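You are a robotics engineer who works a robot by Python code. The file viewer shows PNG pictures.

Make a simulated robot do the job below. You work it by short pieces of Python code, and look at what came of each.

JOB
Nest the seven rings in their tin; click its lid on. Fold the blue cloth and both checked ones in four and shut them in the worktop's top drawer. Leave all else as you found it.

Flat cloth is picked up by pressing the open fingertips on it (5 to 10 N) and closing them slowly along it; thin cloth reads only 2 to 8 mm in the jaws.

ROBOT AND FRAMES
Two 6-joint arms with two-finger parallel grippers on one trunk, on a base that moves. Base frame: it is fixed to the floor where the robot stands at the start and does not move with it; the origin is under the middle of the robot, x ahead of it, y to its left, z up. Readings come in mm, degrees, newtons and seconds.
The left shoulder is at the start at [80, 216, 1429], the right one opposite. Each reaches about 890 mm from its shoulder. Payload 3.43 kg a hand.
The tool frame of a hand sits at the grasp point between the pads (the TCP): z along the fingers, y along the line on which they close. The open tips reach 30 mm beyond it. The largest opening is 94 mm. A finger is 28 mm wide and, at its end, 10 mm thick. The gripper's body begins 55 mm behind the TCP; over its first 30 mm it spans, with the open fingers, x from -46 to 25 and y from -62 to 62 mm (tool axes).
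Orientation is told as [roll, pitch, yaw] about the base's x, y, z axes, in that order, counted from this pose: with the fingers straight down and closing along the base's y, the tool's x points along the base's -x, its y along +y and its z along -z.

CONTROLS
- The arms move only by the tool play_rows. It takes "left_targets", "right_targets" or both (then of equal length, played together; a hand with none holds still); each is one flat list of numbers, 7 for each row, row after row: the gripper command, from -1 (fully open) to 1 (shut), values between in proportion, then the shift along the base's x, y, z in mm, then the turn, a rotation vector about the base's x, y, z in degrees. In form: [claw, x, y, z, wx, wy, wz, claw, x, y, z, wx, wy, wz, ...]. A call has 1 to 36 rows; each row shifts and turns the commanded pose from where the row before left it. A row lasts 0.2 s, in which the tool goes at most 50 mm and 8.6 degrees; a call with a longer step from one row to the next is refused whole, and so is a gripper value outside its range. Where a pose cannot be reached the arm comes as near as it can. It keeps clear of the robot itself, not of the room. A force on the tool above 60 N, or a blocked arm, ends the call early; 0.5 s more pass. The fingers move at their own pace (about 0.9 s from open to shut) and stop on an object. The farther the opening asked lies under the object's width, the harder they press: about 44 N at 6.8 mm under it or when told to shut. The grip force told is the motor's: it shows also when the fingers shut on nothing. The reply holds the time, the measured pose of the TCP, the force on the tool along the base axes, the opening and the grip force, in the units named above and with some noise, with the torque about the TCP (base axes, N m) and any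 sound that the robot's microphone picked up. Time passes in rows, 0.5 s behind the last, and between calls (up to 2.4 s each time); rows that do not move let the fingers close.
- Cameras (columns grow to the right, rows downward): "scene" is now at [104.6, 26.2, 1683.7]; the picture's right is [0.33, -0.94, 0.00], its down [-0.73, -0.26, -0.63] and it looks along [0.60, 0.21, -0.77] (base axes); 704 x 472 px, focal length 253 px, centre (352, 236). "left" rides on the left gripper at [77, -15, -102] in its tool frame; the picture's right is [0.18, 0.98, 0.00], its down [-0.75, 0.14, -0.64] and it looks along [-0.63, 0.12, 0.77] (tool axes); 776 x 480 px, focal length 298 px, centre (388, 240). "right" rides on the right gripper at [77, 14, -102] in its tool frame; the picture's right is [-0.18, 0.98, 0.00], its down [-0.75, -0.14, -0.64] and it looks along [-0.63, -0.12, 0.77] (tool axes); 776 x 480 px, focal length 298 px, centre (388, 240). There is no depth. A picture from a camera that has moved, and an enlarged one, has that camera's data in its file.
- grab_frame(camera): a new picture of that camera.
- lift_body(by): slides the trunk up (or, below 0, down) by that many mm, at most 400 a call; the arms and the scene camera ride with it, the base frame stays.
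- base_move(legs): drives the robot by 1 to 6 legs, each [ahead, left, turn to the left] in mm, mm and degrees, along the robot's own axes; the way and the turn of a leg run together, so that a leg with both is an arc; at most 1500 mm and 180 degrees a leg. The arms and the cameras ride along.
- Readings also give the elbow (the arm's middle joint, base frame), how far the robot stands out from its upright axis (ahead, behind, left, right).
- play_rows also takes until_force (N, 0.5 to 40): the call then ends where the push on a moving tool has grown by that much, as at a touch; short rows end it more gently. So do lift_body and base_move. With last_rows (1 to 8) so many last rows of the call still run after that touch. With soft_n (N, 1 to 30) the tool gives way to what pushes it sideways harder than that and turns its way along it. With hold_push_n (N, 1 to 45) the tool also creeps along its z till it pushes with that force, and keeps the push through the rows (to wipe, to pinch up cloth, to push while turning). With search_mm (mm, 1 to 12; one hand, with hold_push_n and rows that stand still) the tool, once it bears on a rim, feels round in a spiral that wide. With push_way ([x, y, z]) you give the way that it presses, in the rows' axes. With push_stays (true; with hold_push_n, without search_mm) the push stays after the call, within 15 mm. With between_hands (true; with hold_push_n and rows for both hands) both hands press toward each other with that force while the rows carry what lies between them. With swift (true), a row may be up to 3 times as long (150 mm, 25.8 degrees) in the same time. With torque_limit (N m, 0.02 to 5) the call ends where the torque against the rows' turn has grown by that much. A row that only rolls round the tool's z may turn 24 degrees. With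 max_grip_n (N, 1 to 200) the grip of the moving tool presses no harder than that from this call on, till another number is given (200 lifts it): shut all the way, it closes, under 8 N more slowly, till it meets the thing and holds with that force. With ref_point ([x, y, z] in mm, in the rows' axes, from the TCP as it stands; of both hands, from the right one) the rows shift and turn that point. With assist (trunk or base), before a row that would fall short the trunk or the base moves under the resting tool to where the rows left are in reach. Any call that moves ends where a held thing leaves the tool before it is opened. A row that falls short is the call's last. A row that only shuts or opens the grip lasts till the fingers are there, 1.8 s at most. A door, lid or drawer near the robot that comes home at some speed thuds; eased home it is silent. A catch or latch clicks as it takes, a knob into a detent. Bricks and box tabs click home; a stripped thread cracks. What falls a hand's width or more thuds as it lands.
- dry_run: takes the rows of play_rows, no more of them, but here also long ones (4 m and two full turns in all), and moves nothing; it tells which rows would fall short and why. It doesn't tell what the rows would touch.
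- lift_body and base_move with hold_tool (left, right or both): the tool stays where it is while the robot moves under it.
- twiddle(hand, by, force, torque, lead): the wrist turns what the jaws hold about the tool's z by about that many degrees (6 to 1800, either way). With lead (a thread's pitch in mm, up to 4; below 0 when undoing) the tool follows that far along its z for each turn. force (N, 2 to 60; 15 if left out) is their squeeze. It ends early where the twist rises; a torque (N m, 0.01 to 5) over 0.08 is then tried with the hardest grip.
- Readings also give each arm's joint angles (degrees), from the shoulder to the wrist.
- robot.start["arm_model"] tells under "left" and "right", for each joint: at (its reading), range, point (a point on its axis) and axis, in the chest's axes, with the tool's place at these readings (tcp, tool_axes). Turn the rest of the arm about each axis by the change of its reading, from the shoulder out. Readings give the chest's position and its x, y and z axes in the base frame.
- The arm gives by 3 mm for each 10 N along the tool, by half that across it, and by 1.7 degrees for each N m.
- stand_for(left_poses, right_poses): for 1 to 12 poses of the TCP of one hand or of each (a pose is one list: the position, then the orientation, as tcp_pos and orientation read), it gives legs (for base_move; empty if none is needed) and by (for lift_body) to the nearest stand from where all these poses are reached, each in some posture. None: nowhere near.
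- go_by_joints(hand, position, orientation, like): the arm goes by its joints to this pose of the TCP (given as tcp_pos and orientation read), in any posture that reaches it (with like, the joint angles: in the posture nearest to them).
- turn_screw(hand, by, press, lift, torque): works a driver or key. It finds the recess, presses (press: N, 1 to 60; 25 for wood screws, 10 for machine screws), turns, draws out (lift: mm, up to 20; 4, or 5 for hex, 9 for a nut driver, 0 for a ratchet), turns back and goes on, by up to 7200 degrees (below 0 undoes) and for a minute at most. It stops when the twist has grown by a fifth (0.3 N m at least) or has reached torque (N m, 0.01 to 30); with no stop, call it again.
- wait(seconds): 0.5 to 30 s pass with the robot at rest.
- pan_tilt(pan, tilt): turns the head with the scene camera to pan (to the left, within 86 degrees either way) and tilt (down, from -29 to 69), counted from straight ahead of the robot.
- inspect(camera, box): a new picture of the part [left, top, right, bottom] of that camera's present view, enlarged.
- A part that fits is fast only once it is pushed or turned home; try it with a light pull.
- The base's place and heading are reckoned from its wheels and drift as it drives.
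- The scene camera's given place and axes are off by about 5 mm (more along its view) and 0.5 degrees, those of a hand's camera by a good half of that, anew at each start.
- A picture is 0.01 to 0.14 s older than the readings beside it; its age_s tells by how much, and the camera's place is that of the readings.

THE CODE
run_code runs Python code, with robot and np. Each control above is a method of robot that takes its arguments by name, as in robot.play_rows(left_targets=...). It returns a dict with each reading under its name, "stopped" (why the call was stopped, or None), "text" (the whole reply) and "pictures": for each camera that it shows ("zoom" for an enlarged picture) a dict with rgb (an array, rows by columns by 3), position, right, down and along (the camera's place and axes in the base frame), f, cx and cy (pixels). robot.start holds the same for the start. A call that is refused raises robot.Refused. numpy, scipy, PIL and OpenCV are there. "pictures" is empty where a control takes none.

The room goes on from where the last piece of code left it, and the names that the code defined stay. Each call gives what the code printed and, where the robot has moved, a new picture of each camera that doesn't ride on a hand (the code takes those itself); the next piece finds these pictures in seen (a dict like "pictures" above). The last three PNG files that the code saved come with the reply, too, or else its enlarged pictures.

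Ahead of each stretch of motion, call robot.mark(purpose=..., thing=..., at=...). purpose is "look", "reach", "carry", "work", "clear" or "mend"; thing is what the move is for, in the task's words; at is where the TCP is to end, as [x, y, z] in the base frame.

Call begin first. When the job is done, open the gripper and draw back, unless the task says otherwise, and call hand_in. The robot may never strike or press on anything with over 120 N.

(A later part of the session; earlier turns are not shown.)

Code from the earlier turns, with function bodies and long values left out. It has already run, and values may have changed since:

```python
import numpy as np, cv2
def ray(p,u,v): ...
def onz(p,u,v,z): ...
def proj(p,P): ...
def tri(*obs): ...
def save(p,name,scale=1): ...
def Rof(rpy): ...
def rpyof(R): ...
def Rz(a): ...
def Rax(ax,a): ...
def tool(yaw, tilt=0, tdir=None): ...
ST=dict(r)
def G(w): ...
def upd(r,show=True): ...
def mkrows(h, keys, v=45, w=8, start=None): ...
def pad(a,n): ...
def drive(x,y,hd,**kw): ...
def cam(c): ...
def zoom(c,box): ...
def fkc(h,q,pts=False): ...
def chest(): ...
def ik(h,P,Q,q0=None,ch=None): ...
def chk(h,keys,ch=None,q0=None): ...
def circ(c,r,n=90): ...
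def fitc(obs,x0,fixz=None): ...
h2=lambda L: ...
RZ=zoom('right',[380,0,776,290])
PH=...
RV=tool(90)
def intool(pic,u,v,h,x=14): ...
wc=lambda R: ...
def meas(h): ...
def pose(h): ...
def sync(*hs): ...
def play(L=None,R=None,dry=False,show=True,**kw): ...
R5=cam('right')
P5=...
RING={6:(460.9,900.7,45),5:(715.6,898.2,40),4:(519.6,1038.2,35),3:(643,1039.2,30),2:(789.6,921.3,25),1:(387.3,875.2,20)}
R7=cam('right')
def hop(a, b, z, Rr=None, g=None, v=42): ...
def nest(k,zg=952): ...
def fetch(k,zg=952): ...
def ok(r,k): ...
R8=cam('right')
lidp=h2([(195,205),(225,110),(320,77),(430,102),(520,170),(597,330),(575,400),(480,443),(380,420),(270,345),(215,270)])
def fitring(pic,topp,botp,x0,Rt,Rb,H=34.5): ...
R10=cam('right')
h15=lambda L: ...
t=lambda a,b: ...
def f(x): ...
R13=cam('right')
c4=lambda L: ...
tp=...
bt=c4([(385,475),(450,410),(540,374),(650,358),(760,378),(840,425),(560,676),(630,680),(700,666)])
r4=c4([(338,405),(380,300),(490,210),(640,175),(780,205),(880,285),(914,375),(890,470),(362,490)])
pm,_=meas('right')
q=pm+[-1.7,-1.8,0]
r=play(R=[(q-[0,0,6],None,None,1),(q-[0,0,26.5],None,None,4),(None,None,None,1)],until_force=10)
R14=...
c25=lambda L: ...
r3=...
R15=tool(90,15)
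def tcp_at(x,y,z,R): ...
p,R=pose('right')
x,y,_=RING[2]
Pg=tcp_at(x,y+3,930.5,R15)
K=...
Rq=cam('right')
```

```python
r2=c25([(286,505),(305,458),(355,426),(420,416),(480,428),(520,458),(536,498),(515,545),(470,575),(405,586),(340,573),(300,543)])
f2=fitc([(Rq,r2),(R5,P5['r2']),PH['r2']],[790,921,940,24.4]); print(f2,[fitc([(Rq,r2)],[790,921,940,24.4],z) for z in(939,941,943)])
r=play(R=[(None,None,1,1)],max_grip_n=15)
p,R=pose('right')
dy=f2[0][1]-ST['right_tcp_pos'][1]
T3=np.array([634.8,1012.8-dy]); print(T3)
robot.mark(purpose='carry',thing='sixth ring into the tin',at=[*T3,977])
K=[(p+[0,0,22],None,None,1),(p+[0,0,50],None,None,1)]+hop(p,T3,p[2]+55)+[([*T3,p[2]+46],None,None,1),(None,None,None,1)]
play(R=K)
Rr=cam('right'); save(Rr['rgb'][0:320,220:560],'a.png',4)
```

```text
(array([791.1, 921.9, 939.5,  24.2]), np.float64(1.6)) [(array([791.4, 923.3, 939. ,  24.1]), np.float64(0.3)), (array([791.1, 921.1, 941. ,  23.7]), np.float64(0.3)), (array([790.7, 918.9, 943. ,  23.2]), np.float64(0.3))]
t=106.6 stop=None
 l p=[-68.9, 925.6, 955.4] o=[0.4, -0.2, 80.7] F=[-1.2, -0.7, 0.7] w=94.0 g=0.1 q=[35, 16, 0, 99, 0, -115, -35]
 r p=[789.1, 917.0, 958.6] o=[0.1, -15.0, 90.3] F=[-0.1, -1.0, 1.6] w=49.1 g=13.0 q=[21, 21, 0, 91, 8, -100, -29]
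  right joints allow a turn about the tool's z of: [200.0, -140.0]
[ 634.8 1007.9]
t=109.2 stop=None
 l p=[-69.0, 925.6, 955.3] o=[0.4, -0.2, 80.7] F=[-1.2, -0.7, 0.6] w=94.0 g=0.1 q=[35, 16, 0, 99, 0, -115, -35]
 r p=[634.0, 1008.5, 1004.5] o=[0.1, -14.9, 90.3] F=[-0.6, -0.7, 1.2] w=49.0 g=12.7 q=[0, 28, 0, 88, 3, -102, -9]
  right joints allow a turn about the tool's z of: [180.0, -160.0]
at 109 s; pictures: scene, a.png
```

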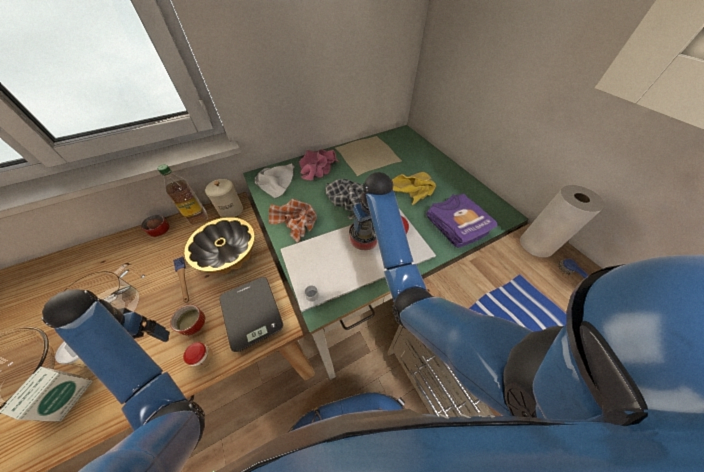

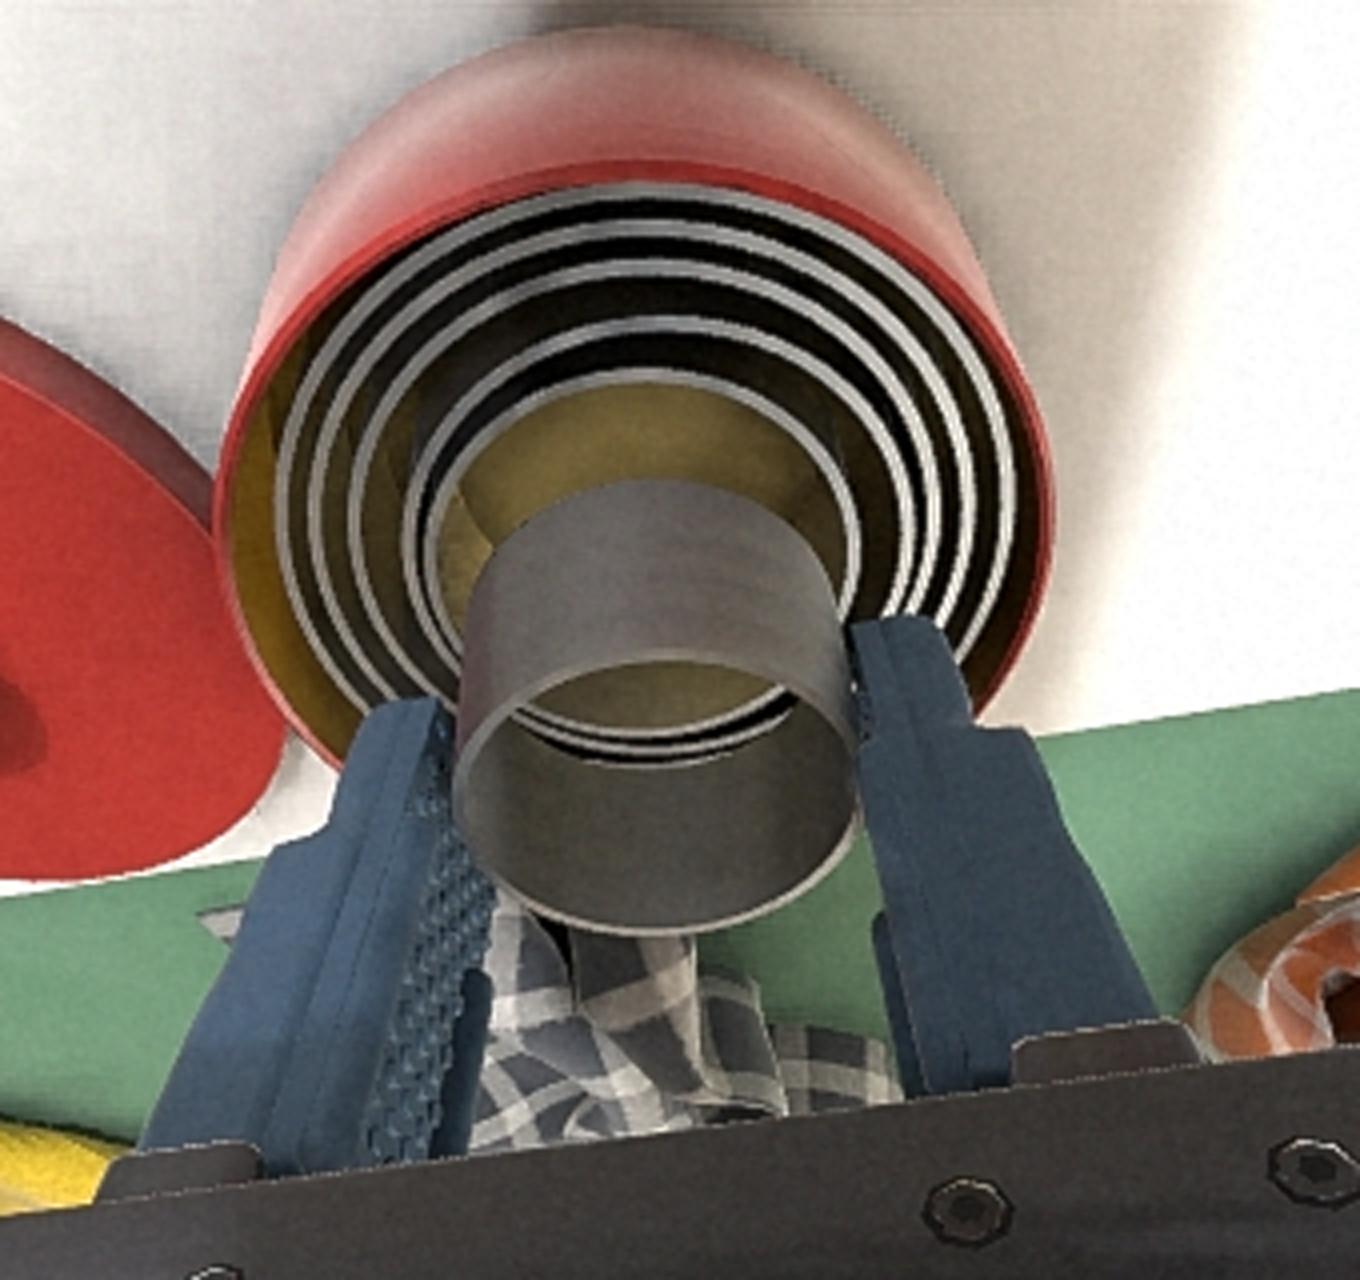

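```python
r3b=c4([(431,550),(465,455),(550,392),(645,375),(745,393),(825,460),(853,545),(785,688),(720,724),(645,735),(560,722)])
r2b=c4([(460,795),(490,725),(570,671),(655,654),(745,668),(825,720),(858,790),(825,868),(750,918),(665,934),(575,920),(500,875)])
a=fitc([(Rr,r3b)],[637,1012,942,29],942.5); b=fitc([(Rr,r2b)],[637,1012,985,24],985.8); print(a,b, fitc([(Rr,r3b),(R14,r3)],[637,1012,942,29]))
d=a[0][:2]-b[0][:2]; print(d)
assert np.abs(d).max()<4
pm,_=meas('right'); q=pm+[d[0],d[1],0]
zrel=946+ (pm[2]-(pm+meas('right')[1]@np.array([14,0,30]))[2]); print(zrel)
r=play(R=[(q-[0,0,6],None,None,1),([q[0],q[1],zrel],None,None,3),(None,None,None,1)],until_force=10)
if not r['stopped']:
    play(R=[(None,None,G(60),2),(None,None,None,1)])
R16=cam('right'); save(R16['rgb'][0:320,220:560],'b.png',2.5)
```

```text
(array([ 635.7, 1012.9,  942.5,   29.7]), np.float64(0.4)) (array([ 635.4, 1013.7,  985.8,   23.9]), np.float64(0.8)) (array([ 635.7, 1011.1,  944.9,   29. ]), np.float64(0.7))
[ 0.3 -0.8]
978.5910973275686
t=110.8 stop=None
 l p=[-69.0, 925.5, 955.4] o=[0.4, -0.2, 80.7] F=[-1.1, -0.7, 0.7] w=94.0 g=0.0 q=[35, 16, 0, 99, 0, -115, -35]
 r p=[633.7, 1008.1, 978.7] o=[0.0, -15.0, 90.3] F=[-0.2, -0.6, 1.5] w=49.0 g=13.1 q=[0, 27, 0, 86, 3, -98, -9]
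  right joints allow a turn about the tool's z of: [180.0, -160.0]
t=112.0 stop=None
 l p=[-69.1, 925.5, 955.4] o=[0.4, -0.2, 80.7] F=[-1.1, -0.6, 0.6] w=94.0 g=0.0 q=[35, 16, 0, 99, 0, -115, -35]
 r p=[633.5, 1008.3, 978.7] o=[0.0, -14.9, 90.3] F=[-0.8, -0.6, 1.8] w=60.0 g=0.0 q=[0, 27, 0, 85, 3, -98, -9]
  right joints allow a turn about the tool's z of: [180.0, -160.0]
at 112 s; pictures: scene, b.png
```

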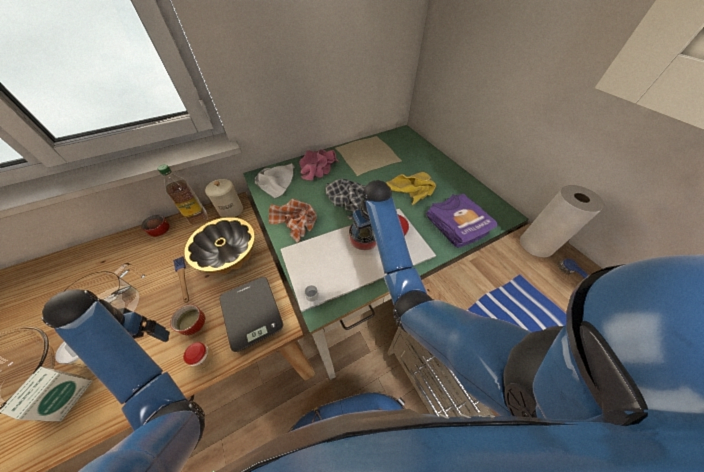

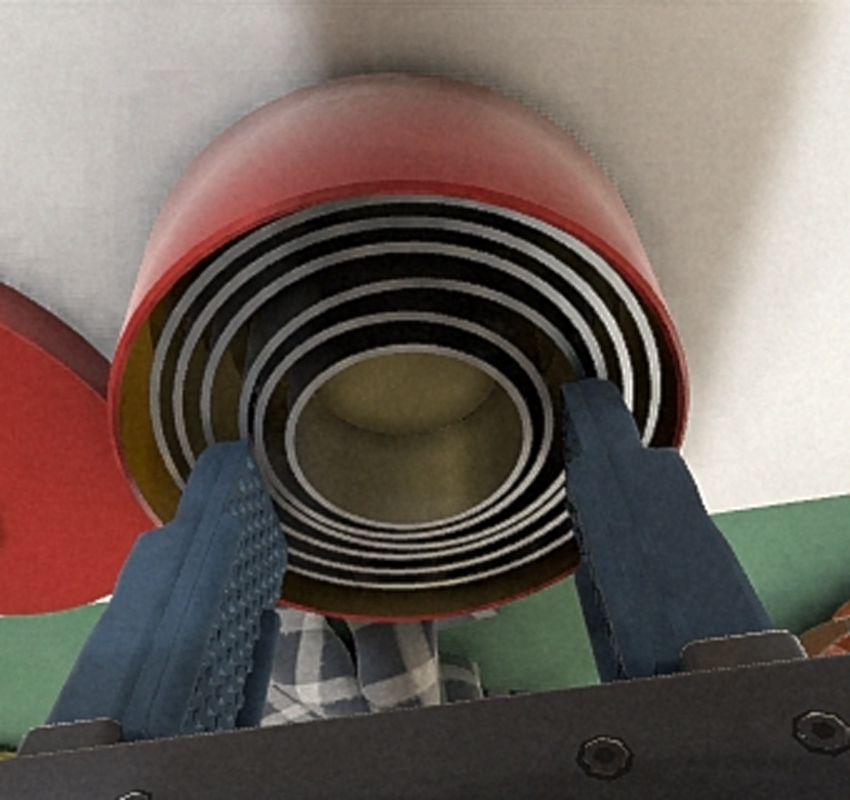

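```python
r1=h15([(767,205),(781,168),(820,129),(870,112),(913,121),(929,165),(900,228),(860,257),(820,266),(780,247)])
f1=fitc([(R7,r1)],[388,875,939.5,19],939.5); print(f1)
x,y=f1[0][0]-1.7,f1[0][1]
R20=tool(90,20)
Pg=tcp_at(x,y+4,931,R20)
p,R=pose('right')
K=[(p+[0,0,20],R,None,1)]+hop(p,Pg,1002,None,G(58))+[(Pg+[0,0,26],R20,None,1),(Pg,R20,None,3),(None,None,None,1)]
K[3]=(K[3][0],R20,K[3][2],1)
chk('right',[(Pg,R20),(Pg+[0,0,50],R20),([480,920,1012],R20)])
robot.mark(purpose='reach',thing='smallest ring',at=Pg.tolist())
play(R=K)
Rq=cam('right'); save(Rq['rgb'][0:320,220:560],'a.png',2.5)
```

```text
(array([388.1, 876.1, 939.5,  19.4]), np.float64(0.7))
r [386, 870, 959] q [-35, 7, 0, 110, -9, -99, 23] err 0.0 margin 16
r [386, 870, 1009] q [-35, 10, 0, 116, -9, -108, 21] err 0.0 margin 7
r [480, 920, 1012] q [-19, 13, 0, 112, -3, -106, 8] err 0.0 margin 9
t=115.4 stop=None
 l p=[-69.0, 925.5, 955.4] o=[0.4, -0.2, 80.7] F=[-0.9, -0.9, 0.5] w=94.0 g=0.0 q=[35, 16, 0, 99, 0, -115, -35]
 r p=[385.9, 870.4, 958.7] o=[0.0, -20.1, 90.3] F=[-0.3, -1.5, 2.1] w=57.0 g=0.1 q=[-35, 7, 0, 110, -8, -99, 22]
  right joints allow a turn about the tool's z of: [150.0, -190.0]
at 115 s; pictures: scene, a.png
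```

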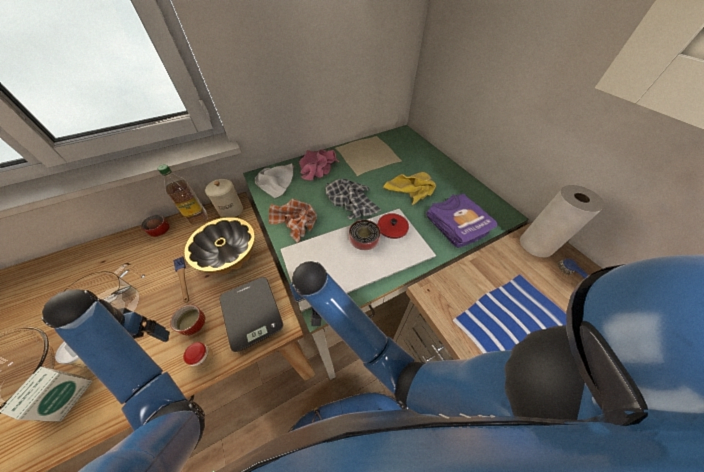

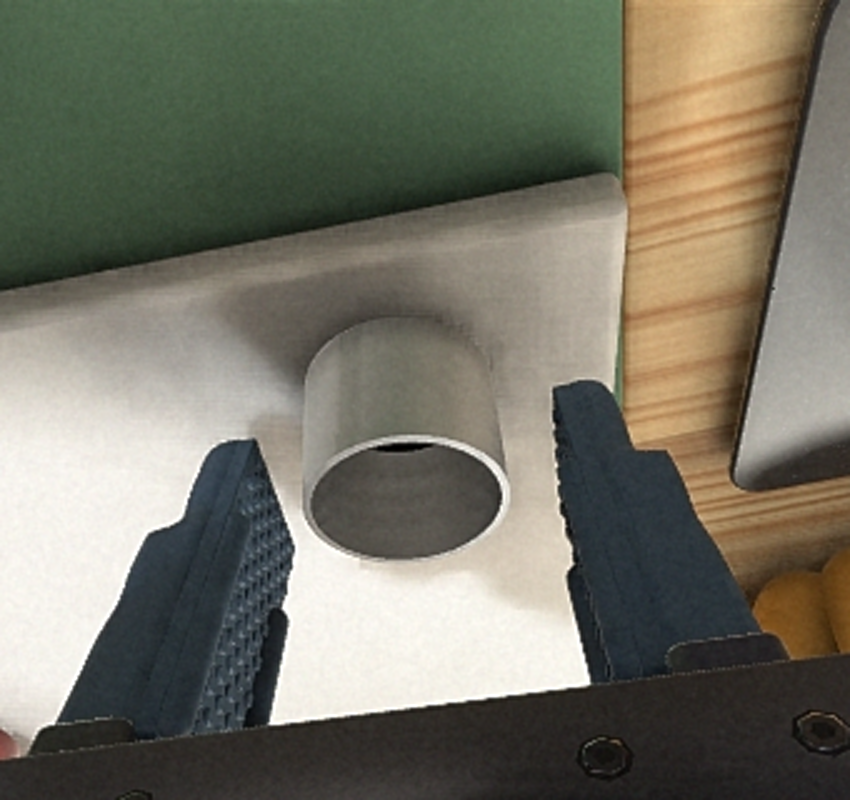

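```python
ZT=zoom('scene',[335,200,420,260]); save(ZT,'b.png',1.5)
Zcl=zoom('scene',[255,160,395,255]); save(Zcl,'c.png',2)
r1b=c25([(307,508),(322,470),(360,446),(405,439),(455,447),(492,469),(506,497),(488,530),(450,551),(400,559),(355,553),(320,533)])
f1=fitc([(Rq,r1b)],[388,876,939.5,19],939.5); print(f1)
r2c=c25([(290,438),(310,390),(355,358),(408,349),(465,360),(508,388),(527,432),(505,480),(460,513),(405,525),(350,516),(308,485)])
f2=fitc([(R16,r2c)],[636,1012,942.5,24],942.5); print(f2)
r=play(R=[(None,None,1,1)],max_grip_n=15)
p,R=pose('right'); pm,_=meas('right')
T2=np.array([f2[0][0]-1.6,f2[0][1]-(f1[0][1]-pm[1])]); print(T2)
robot.mark(purpose='carry',thing='smallest ring into the tin',at=[*T2,979])
K=[(p+[0,0,22],None,None,1),(p+[0,0,46],None,None,1)]+hop(p,T2,p[2]+54)+[([*T2,p[2]+46],None,None,1),(None,None,None,1)]
play(R=K)
Rr=cam('right'); save(Rr['rgb'][0:320,220:560],'a.png',4)
```

```text
(array([388.8, 877.2, 939.5,  18.8]), np.float64(0.5))
(array([ 635.4, 1014. ,  942.5,   24. ]), np.float64(0.6))
t=117.2 stop=None
 l p=[-69.0, 925.5, 955.4] o=[0.4, -0.2, 80.7] F=[-0.8, -0.8, 0.5] w=94.0 g=0.1 q=[35, 16, 0, 99, 0, -115, -35]
 r p=[386.0, 870.3, 958.6] o=[0.0, -20.0, 90.3] F=[-0.8, -1.6, 2.8] w=38.6 g=12.4 q=[-35, 7, 0, 110, -8, -99, 22]
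  right joints allow a turn about the tool's z of: [150.0, -190.0]
[ 633.8 1007.1]
t=120.3 stop=None
 l p=[-69.0, 925.6, 955.3] o=[0.4, -0.2, 80.7] F=[-0.8, -0.8, 0.5] w=94.0 g=0.1 q=[35, 16, 0, 99, 0, -115, -35]
 r p=[633.3, 1007.6, 1004.3] o=[0.0, -20.0, 90.3] F=[0.1, -2.1, -0.2] w=38.4 g=13.1 q=[1, 26, 0, 92, 4, -98, -9]
  right joints allow a turn about the tool's z of: [180.0, -160.0]
at 120 s; pictures: scene, b.png, c.png, a.png
```

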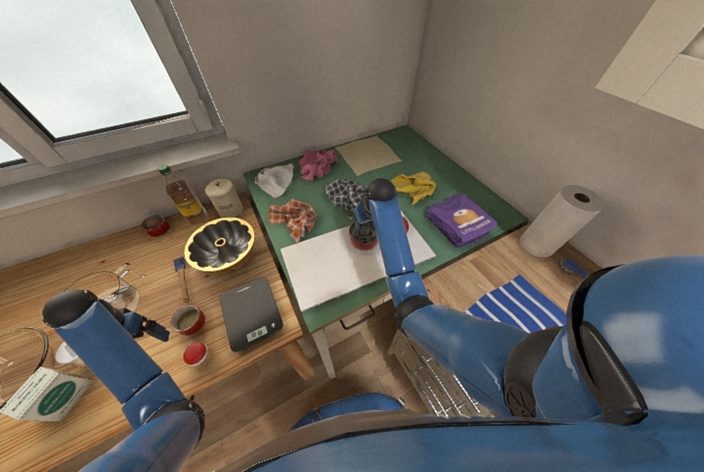

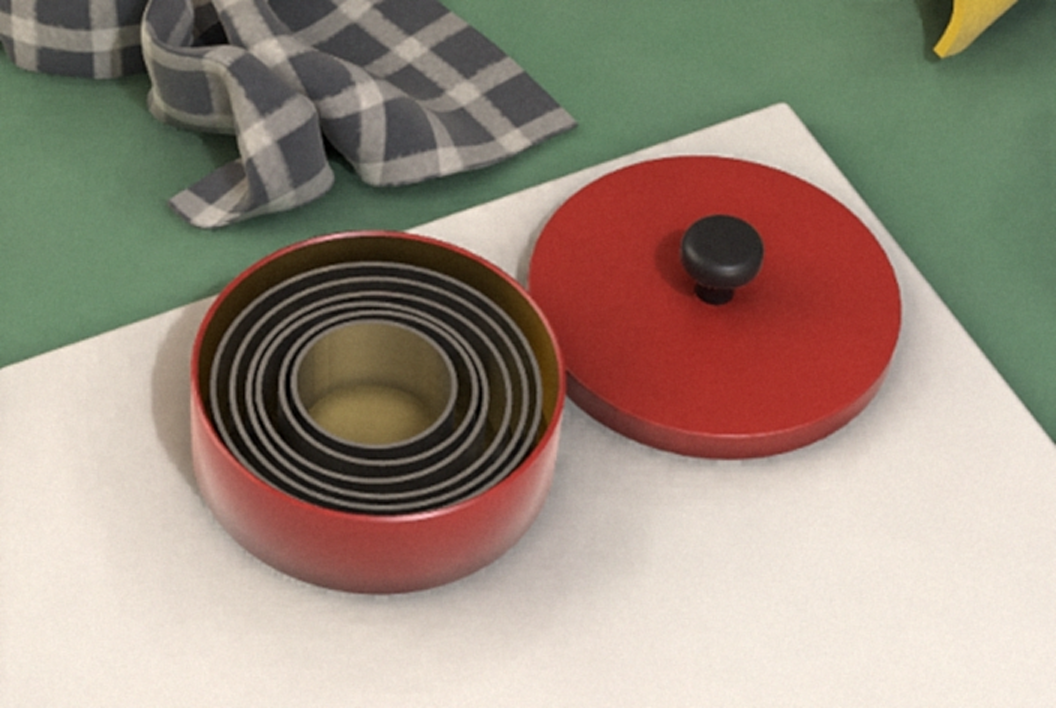

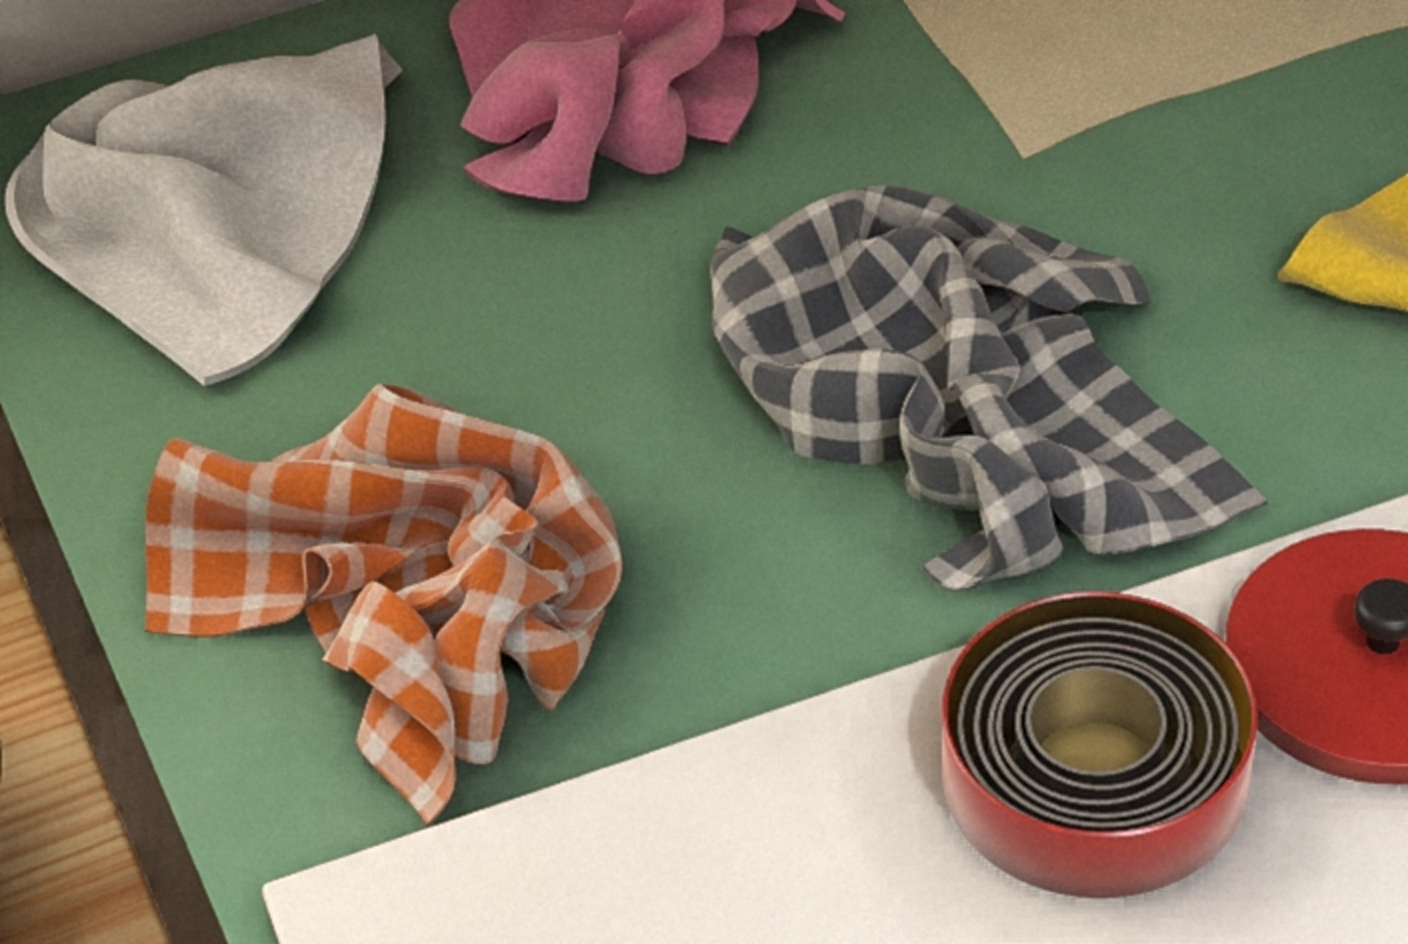

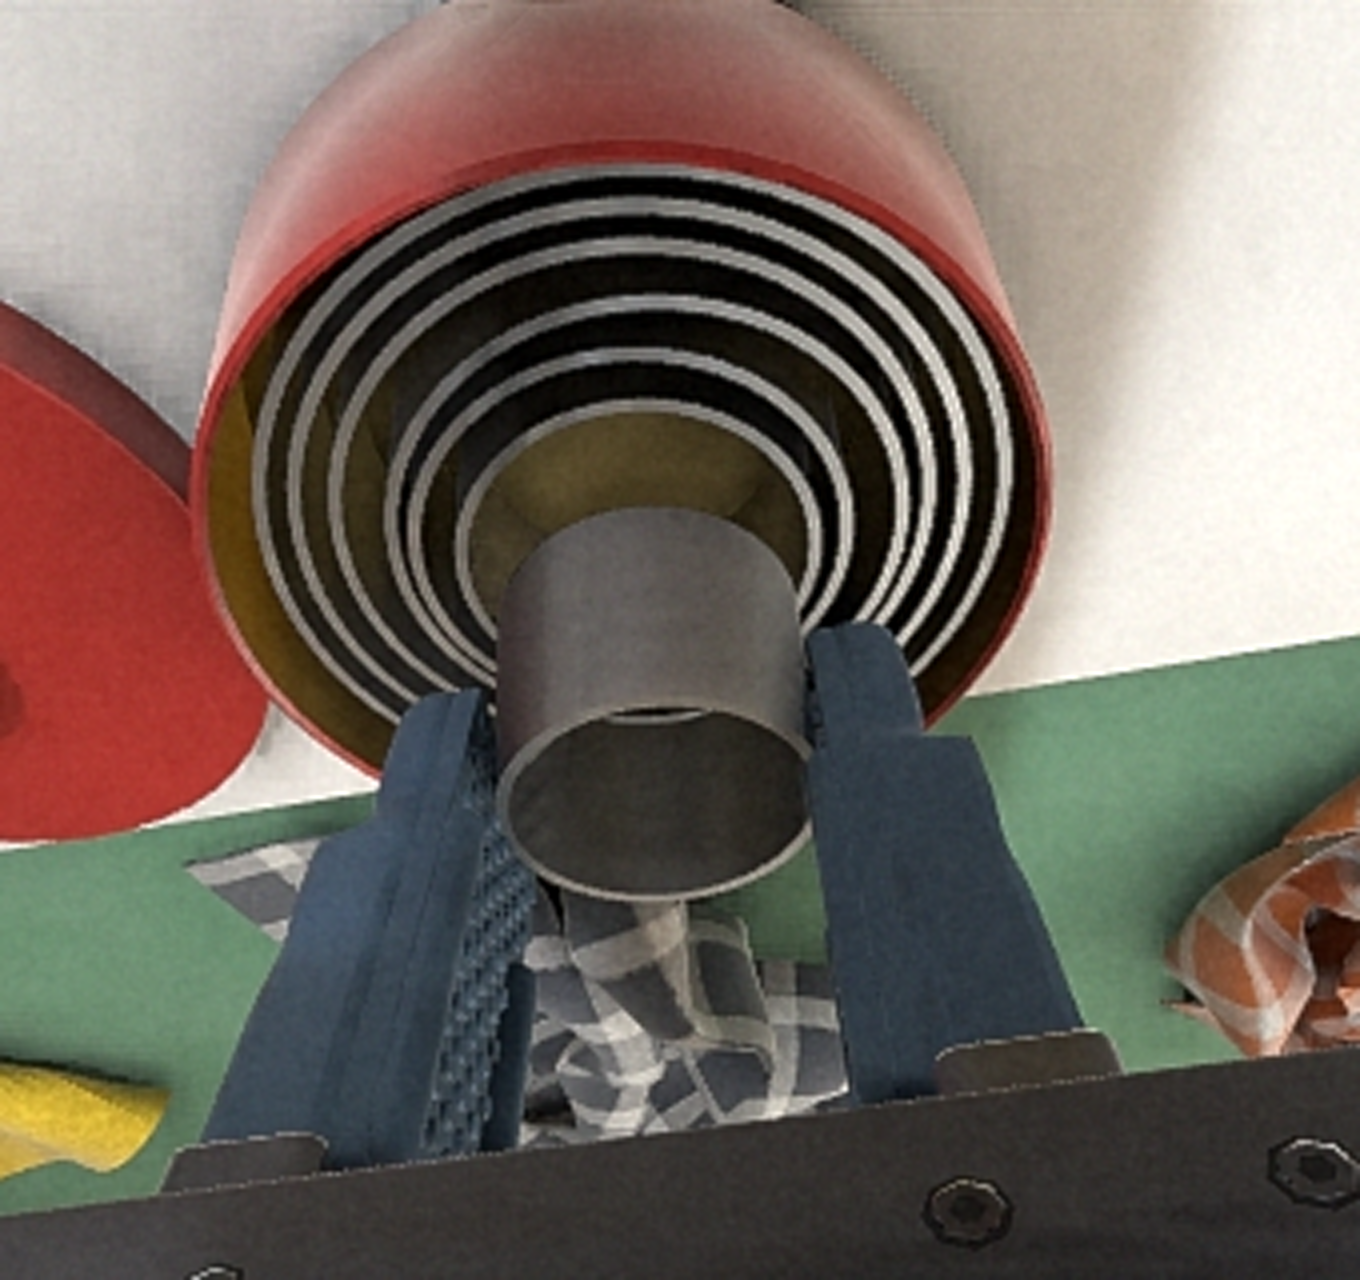

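```python
a=fitc([(Rr,c4([(461,553),(490,475),(560,422),(645,404),(725,418),(790,470),(817,540),(803,605),(490,618)]))],[637,1012,942,24],942.5)
b=fitc([(Rr,c4([(503,805),(530,752),(590,714),(660,702),(730,711),(790,745),(800,835),(740,880),(660,897),(580,886),(525,855)]))],[637,1012,985,19],985.2); print(a,b)
d=a[0][:2]-b[0][:2]; print(d)
assert np.abs(d).max()<4
pm,Rm_=meas('right'); q=pm+[d[0],d[1],0]
zrel=946+ (pm[2]-(pm+Rm_@np.array([14,0,30]))[2]); print(zrel)
r=play(R=[(q-[0,0,6],None,None,1),([q[0],q[1],zrel],None,None,3),(None,None,None,1)],until_force=10)
if not r['stopped']:
    play(R=[(None,None,G(50),2),(None,None,None,1)])
R17=cam('right'); save(R17['rgb'][0:320,220:560],'b.png',2.5)
# lid: knob
print('knob top',tri((R10,262/2,125/2),(R8,377/2,320/2),(ZT,722/1.5,243/1.5),(R7,77/1.5,573/1.5)))
print('knob base',tri((ZT,714/1.5,296/1.5),(R7,104/1.5,543/1.5),(RZ,563/2,846/2)))
for pic,(a,b) in ((ZT,((681,252),(763,252))),):
    print('knob dia',np.linalg.norm(onz(pic,a[0]/1.5,a[1]/1.5,940)-onz(pic,b[0]/1.5,b[1]/1.5,940)))
tn1=c4([(200,480),(235,375),(330,255),(480,178),(640,150),(800,175),(950,270),(1025,380),(1047,490),(1020,610),(950,705),(240,650),(340,750)])
tn2=h2([(567,190),(590,80),(645,3),(925,3),(985,85),(1002,190),(985,270),(945,340),(770,416),(590,300)])
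print('tin',fitc([(Rr,tn1),(R8,tn2)],[636,1013,948,55]), fitc([(Rr,tn1)],[636,1013,948,55],949))
```

```text
(array([ 634.8, 1014.8,  942.5,   24.4]), np.float64(0.6)) (array([ 635. , 1015.1,  985.2,   18.8]), np.float64(0.4))
[-0.2 -0.3]
978.9790606301366
t=122.0 stop=None
 l p=[-69.0, 925.4, 955.4] o=[0.4, -0.2, 80.7] F=[-0.9, -0.8, 0.5] w=94.0 g=0.1 q=[35, 16, 0, 99, 0, -115, -35]
 r p=[632.7, 1007.6, 979.1] o=[0.0, -20.0, 90.3] F=[0.0, -1.5, 2.8] w=38.4 g=13.4 q=[1, 24, 0, 89, 4, -94, -10]
  right joints allow a turn about the tool's z of: [180.0, -160.0]
t=123.2 stop=None
 l p=[-69.0, 925.5, 955.4] o=[0.4, -0.2, 80.7] F=[-0.9, -0.8, 0.5] w=94.0 g=0.1 q=[35, 16, 0, 99, 0, -115, -35]
 r p=[632.7, 1007.7, 979.1] o=[0.0, -20.0, 90.3] F=[0.1, -0.8, 2.9] w=50.3 g=0.1 q=[1, 24, 0, 89, 4, -94, -10]
  right joints allow a turn about the tool's z of: [180.0, -160.0]
knob top (array([ 758.9515492 , 1016.55475488,  939.89223185]), [array([-0.9, -0.1]), array([ 1.7, -1.3]), array([ 2.7, -0.3]), array([1.1, 1. ])])
knob base (array([ 757.67537367, 1014.31508591,  921.09067319]), [array([ 2.9, -5.6]), array([ 0.9, -2.5]), array([ 2.7, -1.3])])
knob dia 25.78503315728229
tin (array([ 636.3, 1012. ,  951.1,   54.2]), np.float64(1.3)) (array([ 636.2, 1013.8,  949. ,   54.8]), np.float64(0.5))
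at 123 s; pictures: scene, b.png
```

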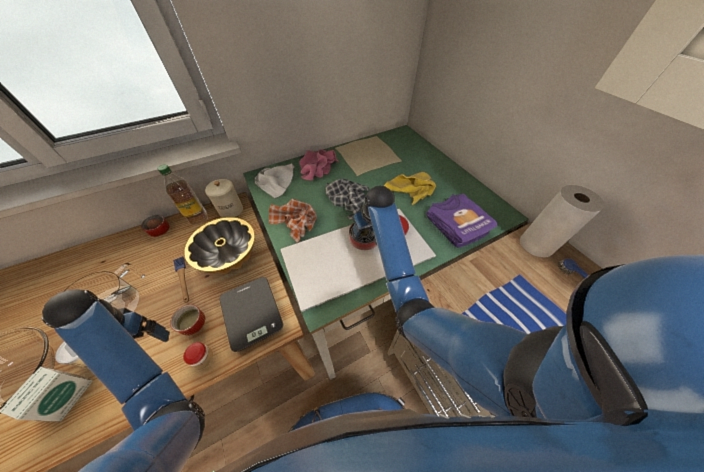

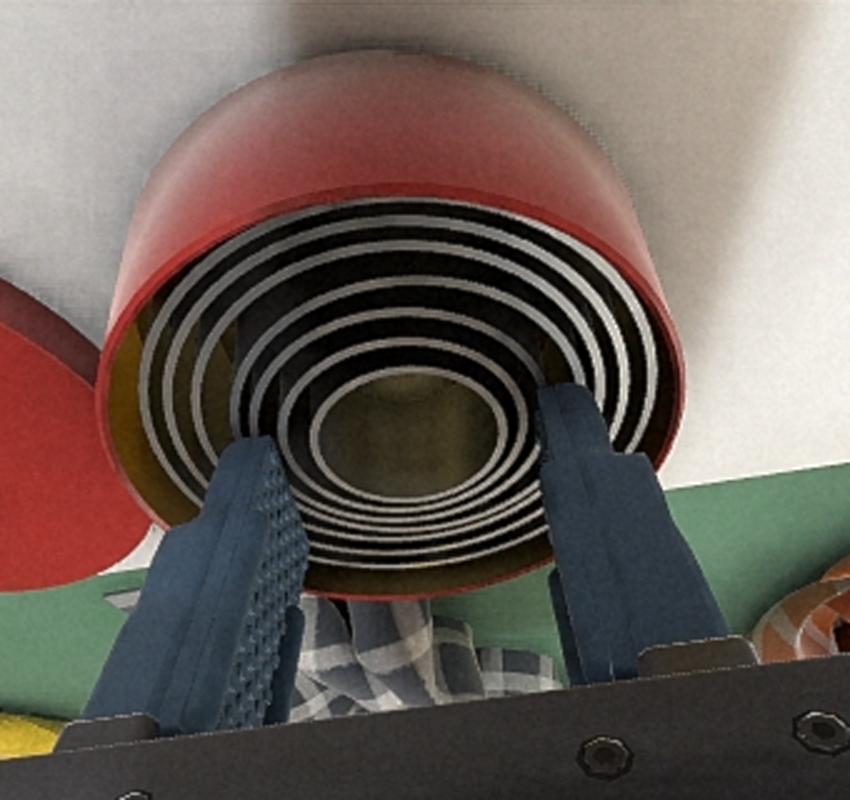

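```python
p,R=pose('right')
Pg=np.array([758.1,1017.2,952.5])
K=[(p+[0,0,18],R,None,1),([665,1010,1002],tool(90,13),None,1),([750,1016.5,996],RV,None,3),(Pg+[0,0,28],RV,None,1),(Pg,RV,None,3),(None,None,None,1)]
chk('right',K+[(Pg+[0,0,58],RV),([634.7,1013,1010],RV)])
robot.mark(purpose='reach',thing='lid of the tin',at=Pg.tolist())
play(R=K)
Rq=cam('right'); save(Rq['rgb'][0:320,220:560],'a.png',2.5)
play(R=[(None,None,1,1)],max_grip_n=40)
Rl=cam('right'); save(Rl['rgb'][0:320,220:560],'b.png',4)
```

```text
r [633, 1007, 997] q [1, 25, 0, 91, 3, -97, -9] err 0.0 margin 18
r [665, 1010, 1002] q [4, 31, 0, 84, 3, -102, -12] err 0.0 margin 13
r [750, 1016, 996] q [10, 44, 0, 60, 0, -104, -20] err 0.0 margin 11
r [758, 1017, 980] q [11, 44, 0, 57, 0, -101, -21] err 0.0 margin 14
r [758, 1017, 952] q [11, 44, 0, 52, 0, -96, -21] err 0.0 margin 19
r [758, 1017, 952] q [11, 44, 0, 52, 0, -96, -21] err 0.0 margin 19
r [758, 1017, 1010] q [11, 45, 0, 61, 0, -106, -21] err 0.0 margin 9
r [635, 1013, 1010] q [-1, 38, 0, 73, 0, -111, -9] err 0.0 margin 4
t=125.5 stop=None
 l p=[-69.2, 924.9, 955.7] o=[0.4, -0.3, 80.7] F=[-0.1, 0.1, 0.1] w=94.0 g=0.1 q=[35, 16, 0, 99, 0, -115, -35]
 r p=[757.7, 1017.7, 954.1] o=[0.0, 0.0, 90.4] F=[0.9, 0.0, 4.4] w=50.3 g=0.1 q=[11, 44, 0, 52, 0, -96, -21]
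  right joints allow a turn about the tool's z of: [190.0, -150.0]
t=126.6 stop=None
 l p=[-69.6, 925.1, 955.4] o=[0.3, -0.3, 80.7] F=[-0.1, 0.2, 0.1] w=94.0 g=0.1 q=[35, 16, 0, 99, 0, -115, -35]
 r p=[757.2, 1018.1, 954.1] o=[0.0, -0.1, 90.4] F=[-0.6, 0.3, 5.1] w=24.1 g=44.4 q=[11, 44, 0, 52, 0, -96, -21]
  right joints allow a turn about the tool's z of: [190.0, -150.0]
at 127 s; pictures: scene, a.png, b.png
```

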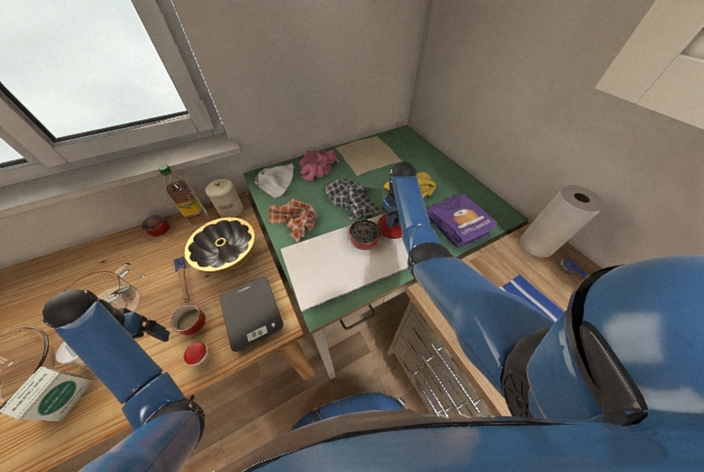

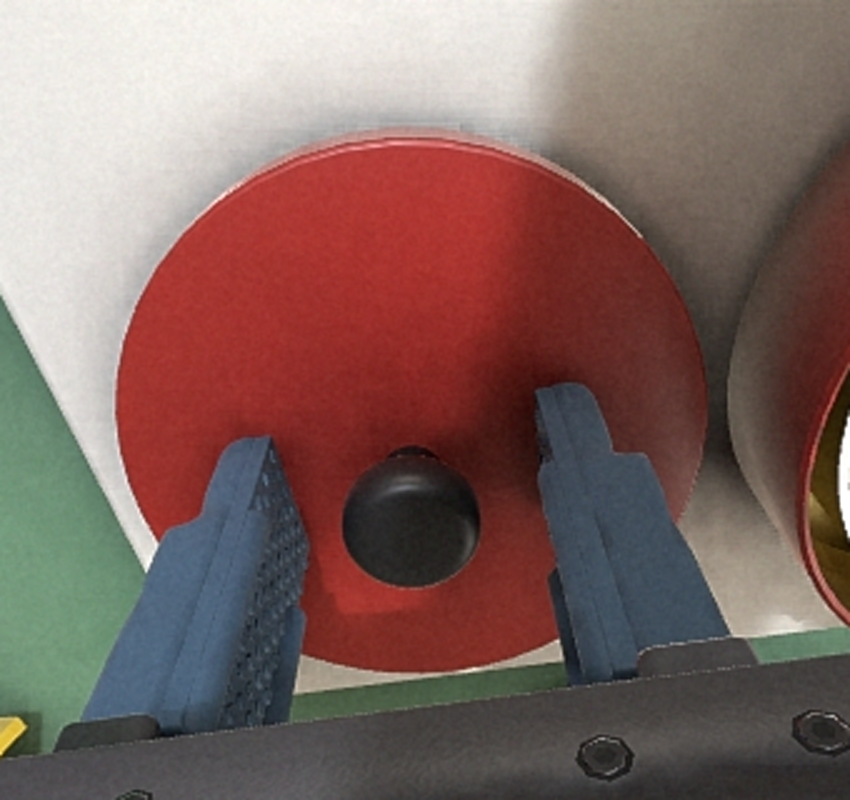

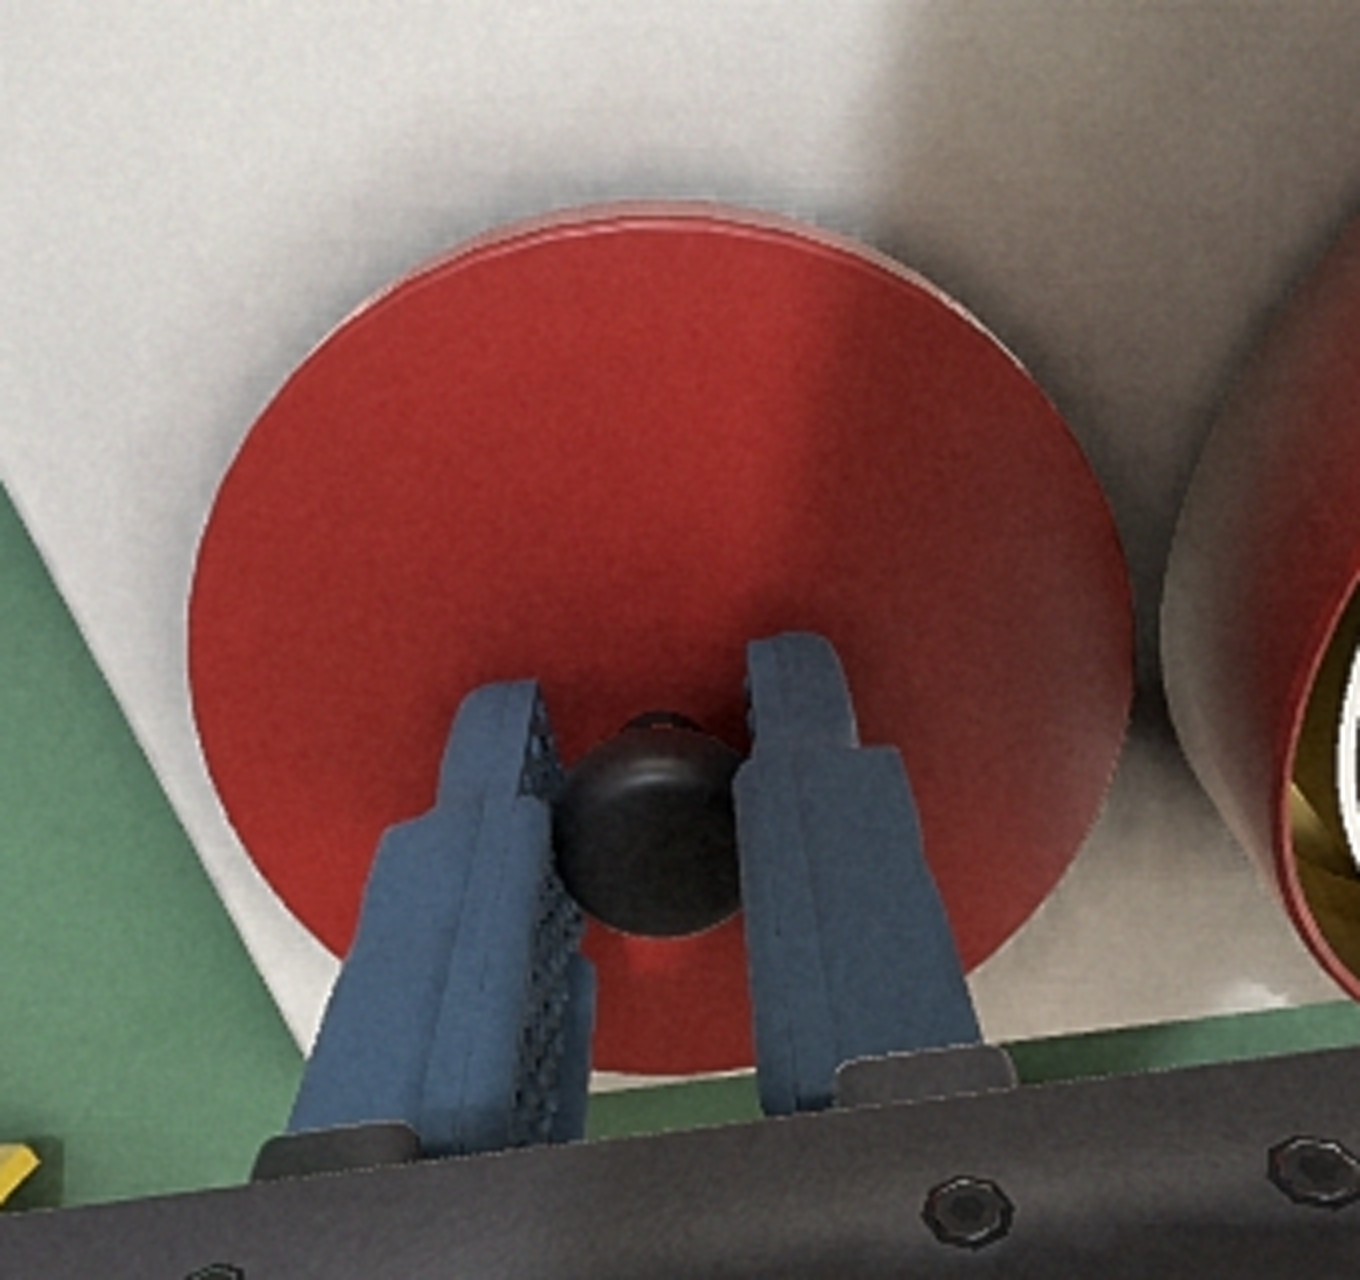

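```python
ld=c4([(190,640),(225,475),(320,345),(470,252),(660,218),(850,258),(1020,372),(1105,505),(1133,650),(1095,830),(1010,945),(680,1073),(330,940),(230,795)])
for z in(920,922,924): print(fitc([(Rl,ld)],[759,1017,922,58],z))
print('2v',fitc([(Rl,ld),(R8,lidp)],[759,1017,922,58]))
for z in(949,951,953): print(fitc([(R8,tn2)],[636,1013,948,55],z),fitc([(Rr,tn1)],[636,1013,948,55],z))
```

```text
(array([ 758.3, 1018.4,  920. ,   59.2]), np.float64(0.9))
(array([ 758.1, 1017.2,  922. ,   58.4]), np.float64(0.9))
(array([ 757.9, 1016.1,  924. ,   57.5]), np.float64(0.9))
2v (array([ 758. , 1017. ,  922.4,   58.2]), np.float64(1.3))
(array([ 636.8, 1012.7,  949. ,   55.2]), np.float64(0.7)) (array([ 636.2, 1013.8,  949. ,   54.8]), np.float64(0.5))
(array([ 636.7, 1012. ,  951. ,   54.5]), np.float64(0.7)) (array([ 636. , 1012. ,  951. ,   53.9]), np.float64(0.5))
(array([ 636.6, 1011.4,  953. ,   53.8]), np.float64(0.7)) (array([ 635.7, 1010.1,  953. ,   53.1]), np.float64(0.5))
at 127 s; pictures: none, as the robot has not moved
```

```python
p,R=pose('right'); TL=np.array([635.7,1013.0])
robot.mark(purpose='carry',thing='lid onto the tin',at=[*TL,986])
K=[(p+[1,0,25],None,None,1),(p+[0,0,54],None,None,1)]+hop(p,TL,1011)+[([*TL,1002],None,None,1),(None,None,None,1)]
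play(R=K)
Rl2=cam('right'); save(Rl2['rgb'][0:320,220:560],'a.png',3)
save(zoom('scene',[335,200,395,260]),'b.png',1.5)
```

```text
t=128.7 stop=None
 l p=[-68.9, 925.6, 955.4] o=[0.4, -0.2, 80.7] F=[-0.3, -0.3, -0.1] w=94.0 g=0.1 q=[35, 16, 0, 99, 0, -115, -35]
 r p=[635.5, 1013.8, 1001.1] o=[0.0, 0.0, 90.4] F=[-0.3, 0.9, -0.3] w=24.1 g=44.2 q=[0, 38, 0, 72, 0, -110, -9]
  right joints allow a turn about the tool's z of: [180.0, -160.0]
at 129 s; pictures: scene, a.png, b.png
```

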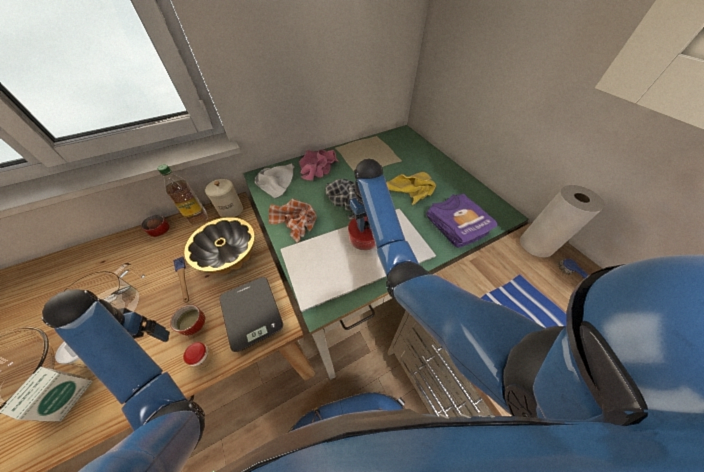

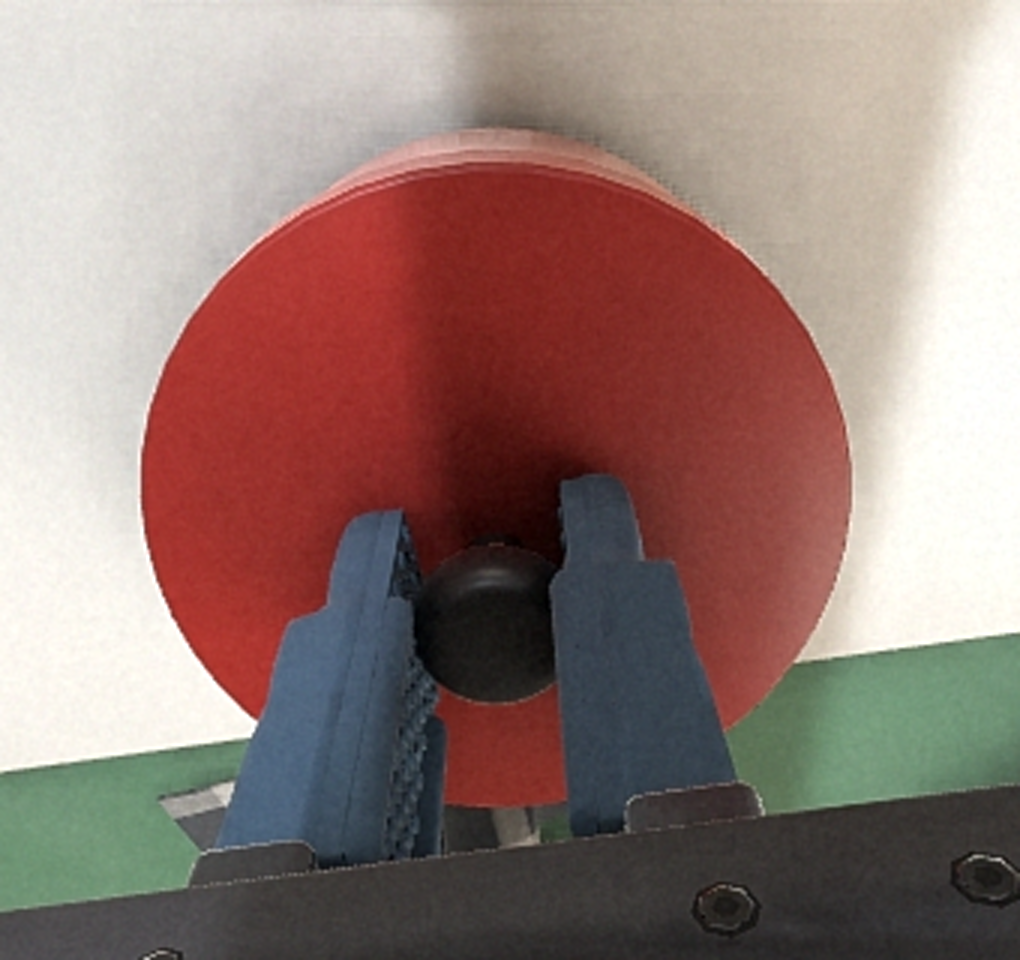

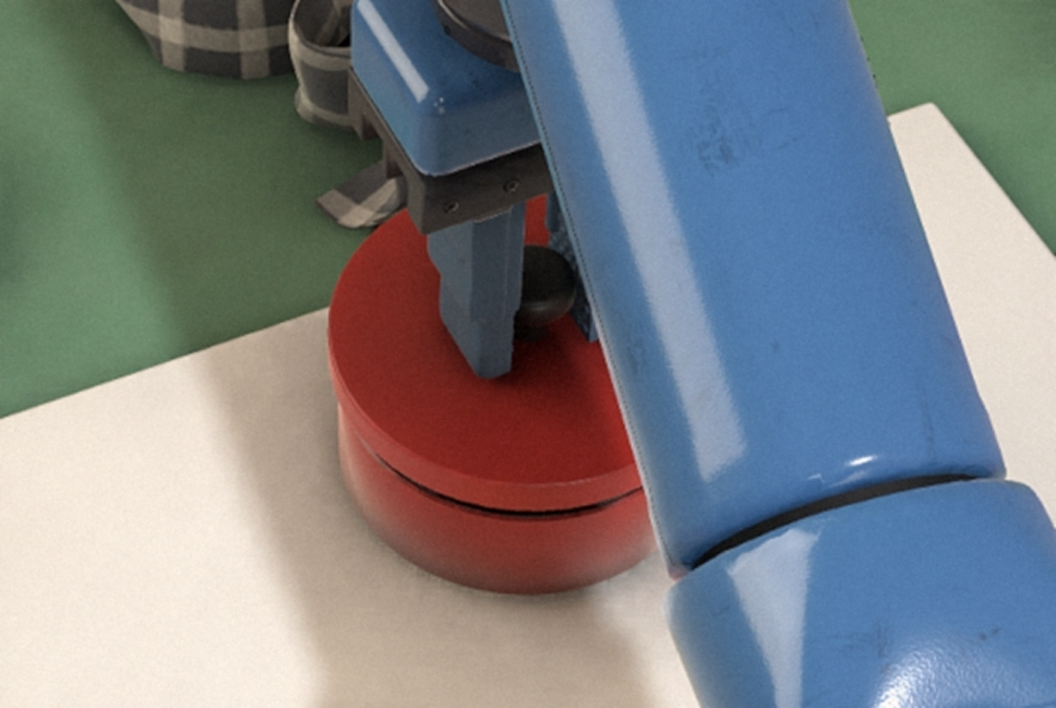

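```python
robot.mark(purpose='work',thing='press the lid home',at=[*TL,986])
r=play(R=np.array([[1,0,0,0,0,0,0]]*6,float),hold_push_n=40,search_mm=3)
save(zoom('scene',[335,200,395,260]),'b.png',1.5)
```

```text
t=146.7 stop=None
 l p=[-71.1, 924.8, 955.1] o=[0.3, -0.3, 80.8] F=[0.5, -0.9, 1.3] w=94.0 g=0.1 q=[35, 16, 0, 99, 0, -115, -35]
 r p=[633.9, 1015.4, 984.4] o=[0.1, 0.0, 90.8] F=[-5.7, -1.0, 6.8] w=24.1 g=43.9 q=[0, 38, 0, 69, 0, -107, -10]
  right joints allow a turn about the tool's z of: [180.0, -160.0] | the right tool went since the first touch: [-1.5, 1.8, 0.0]
at 147 s; pictures: scene, b.png
```

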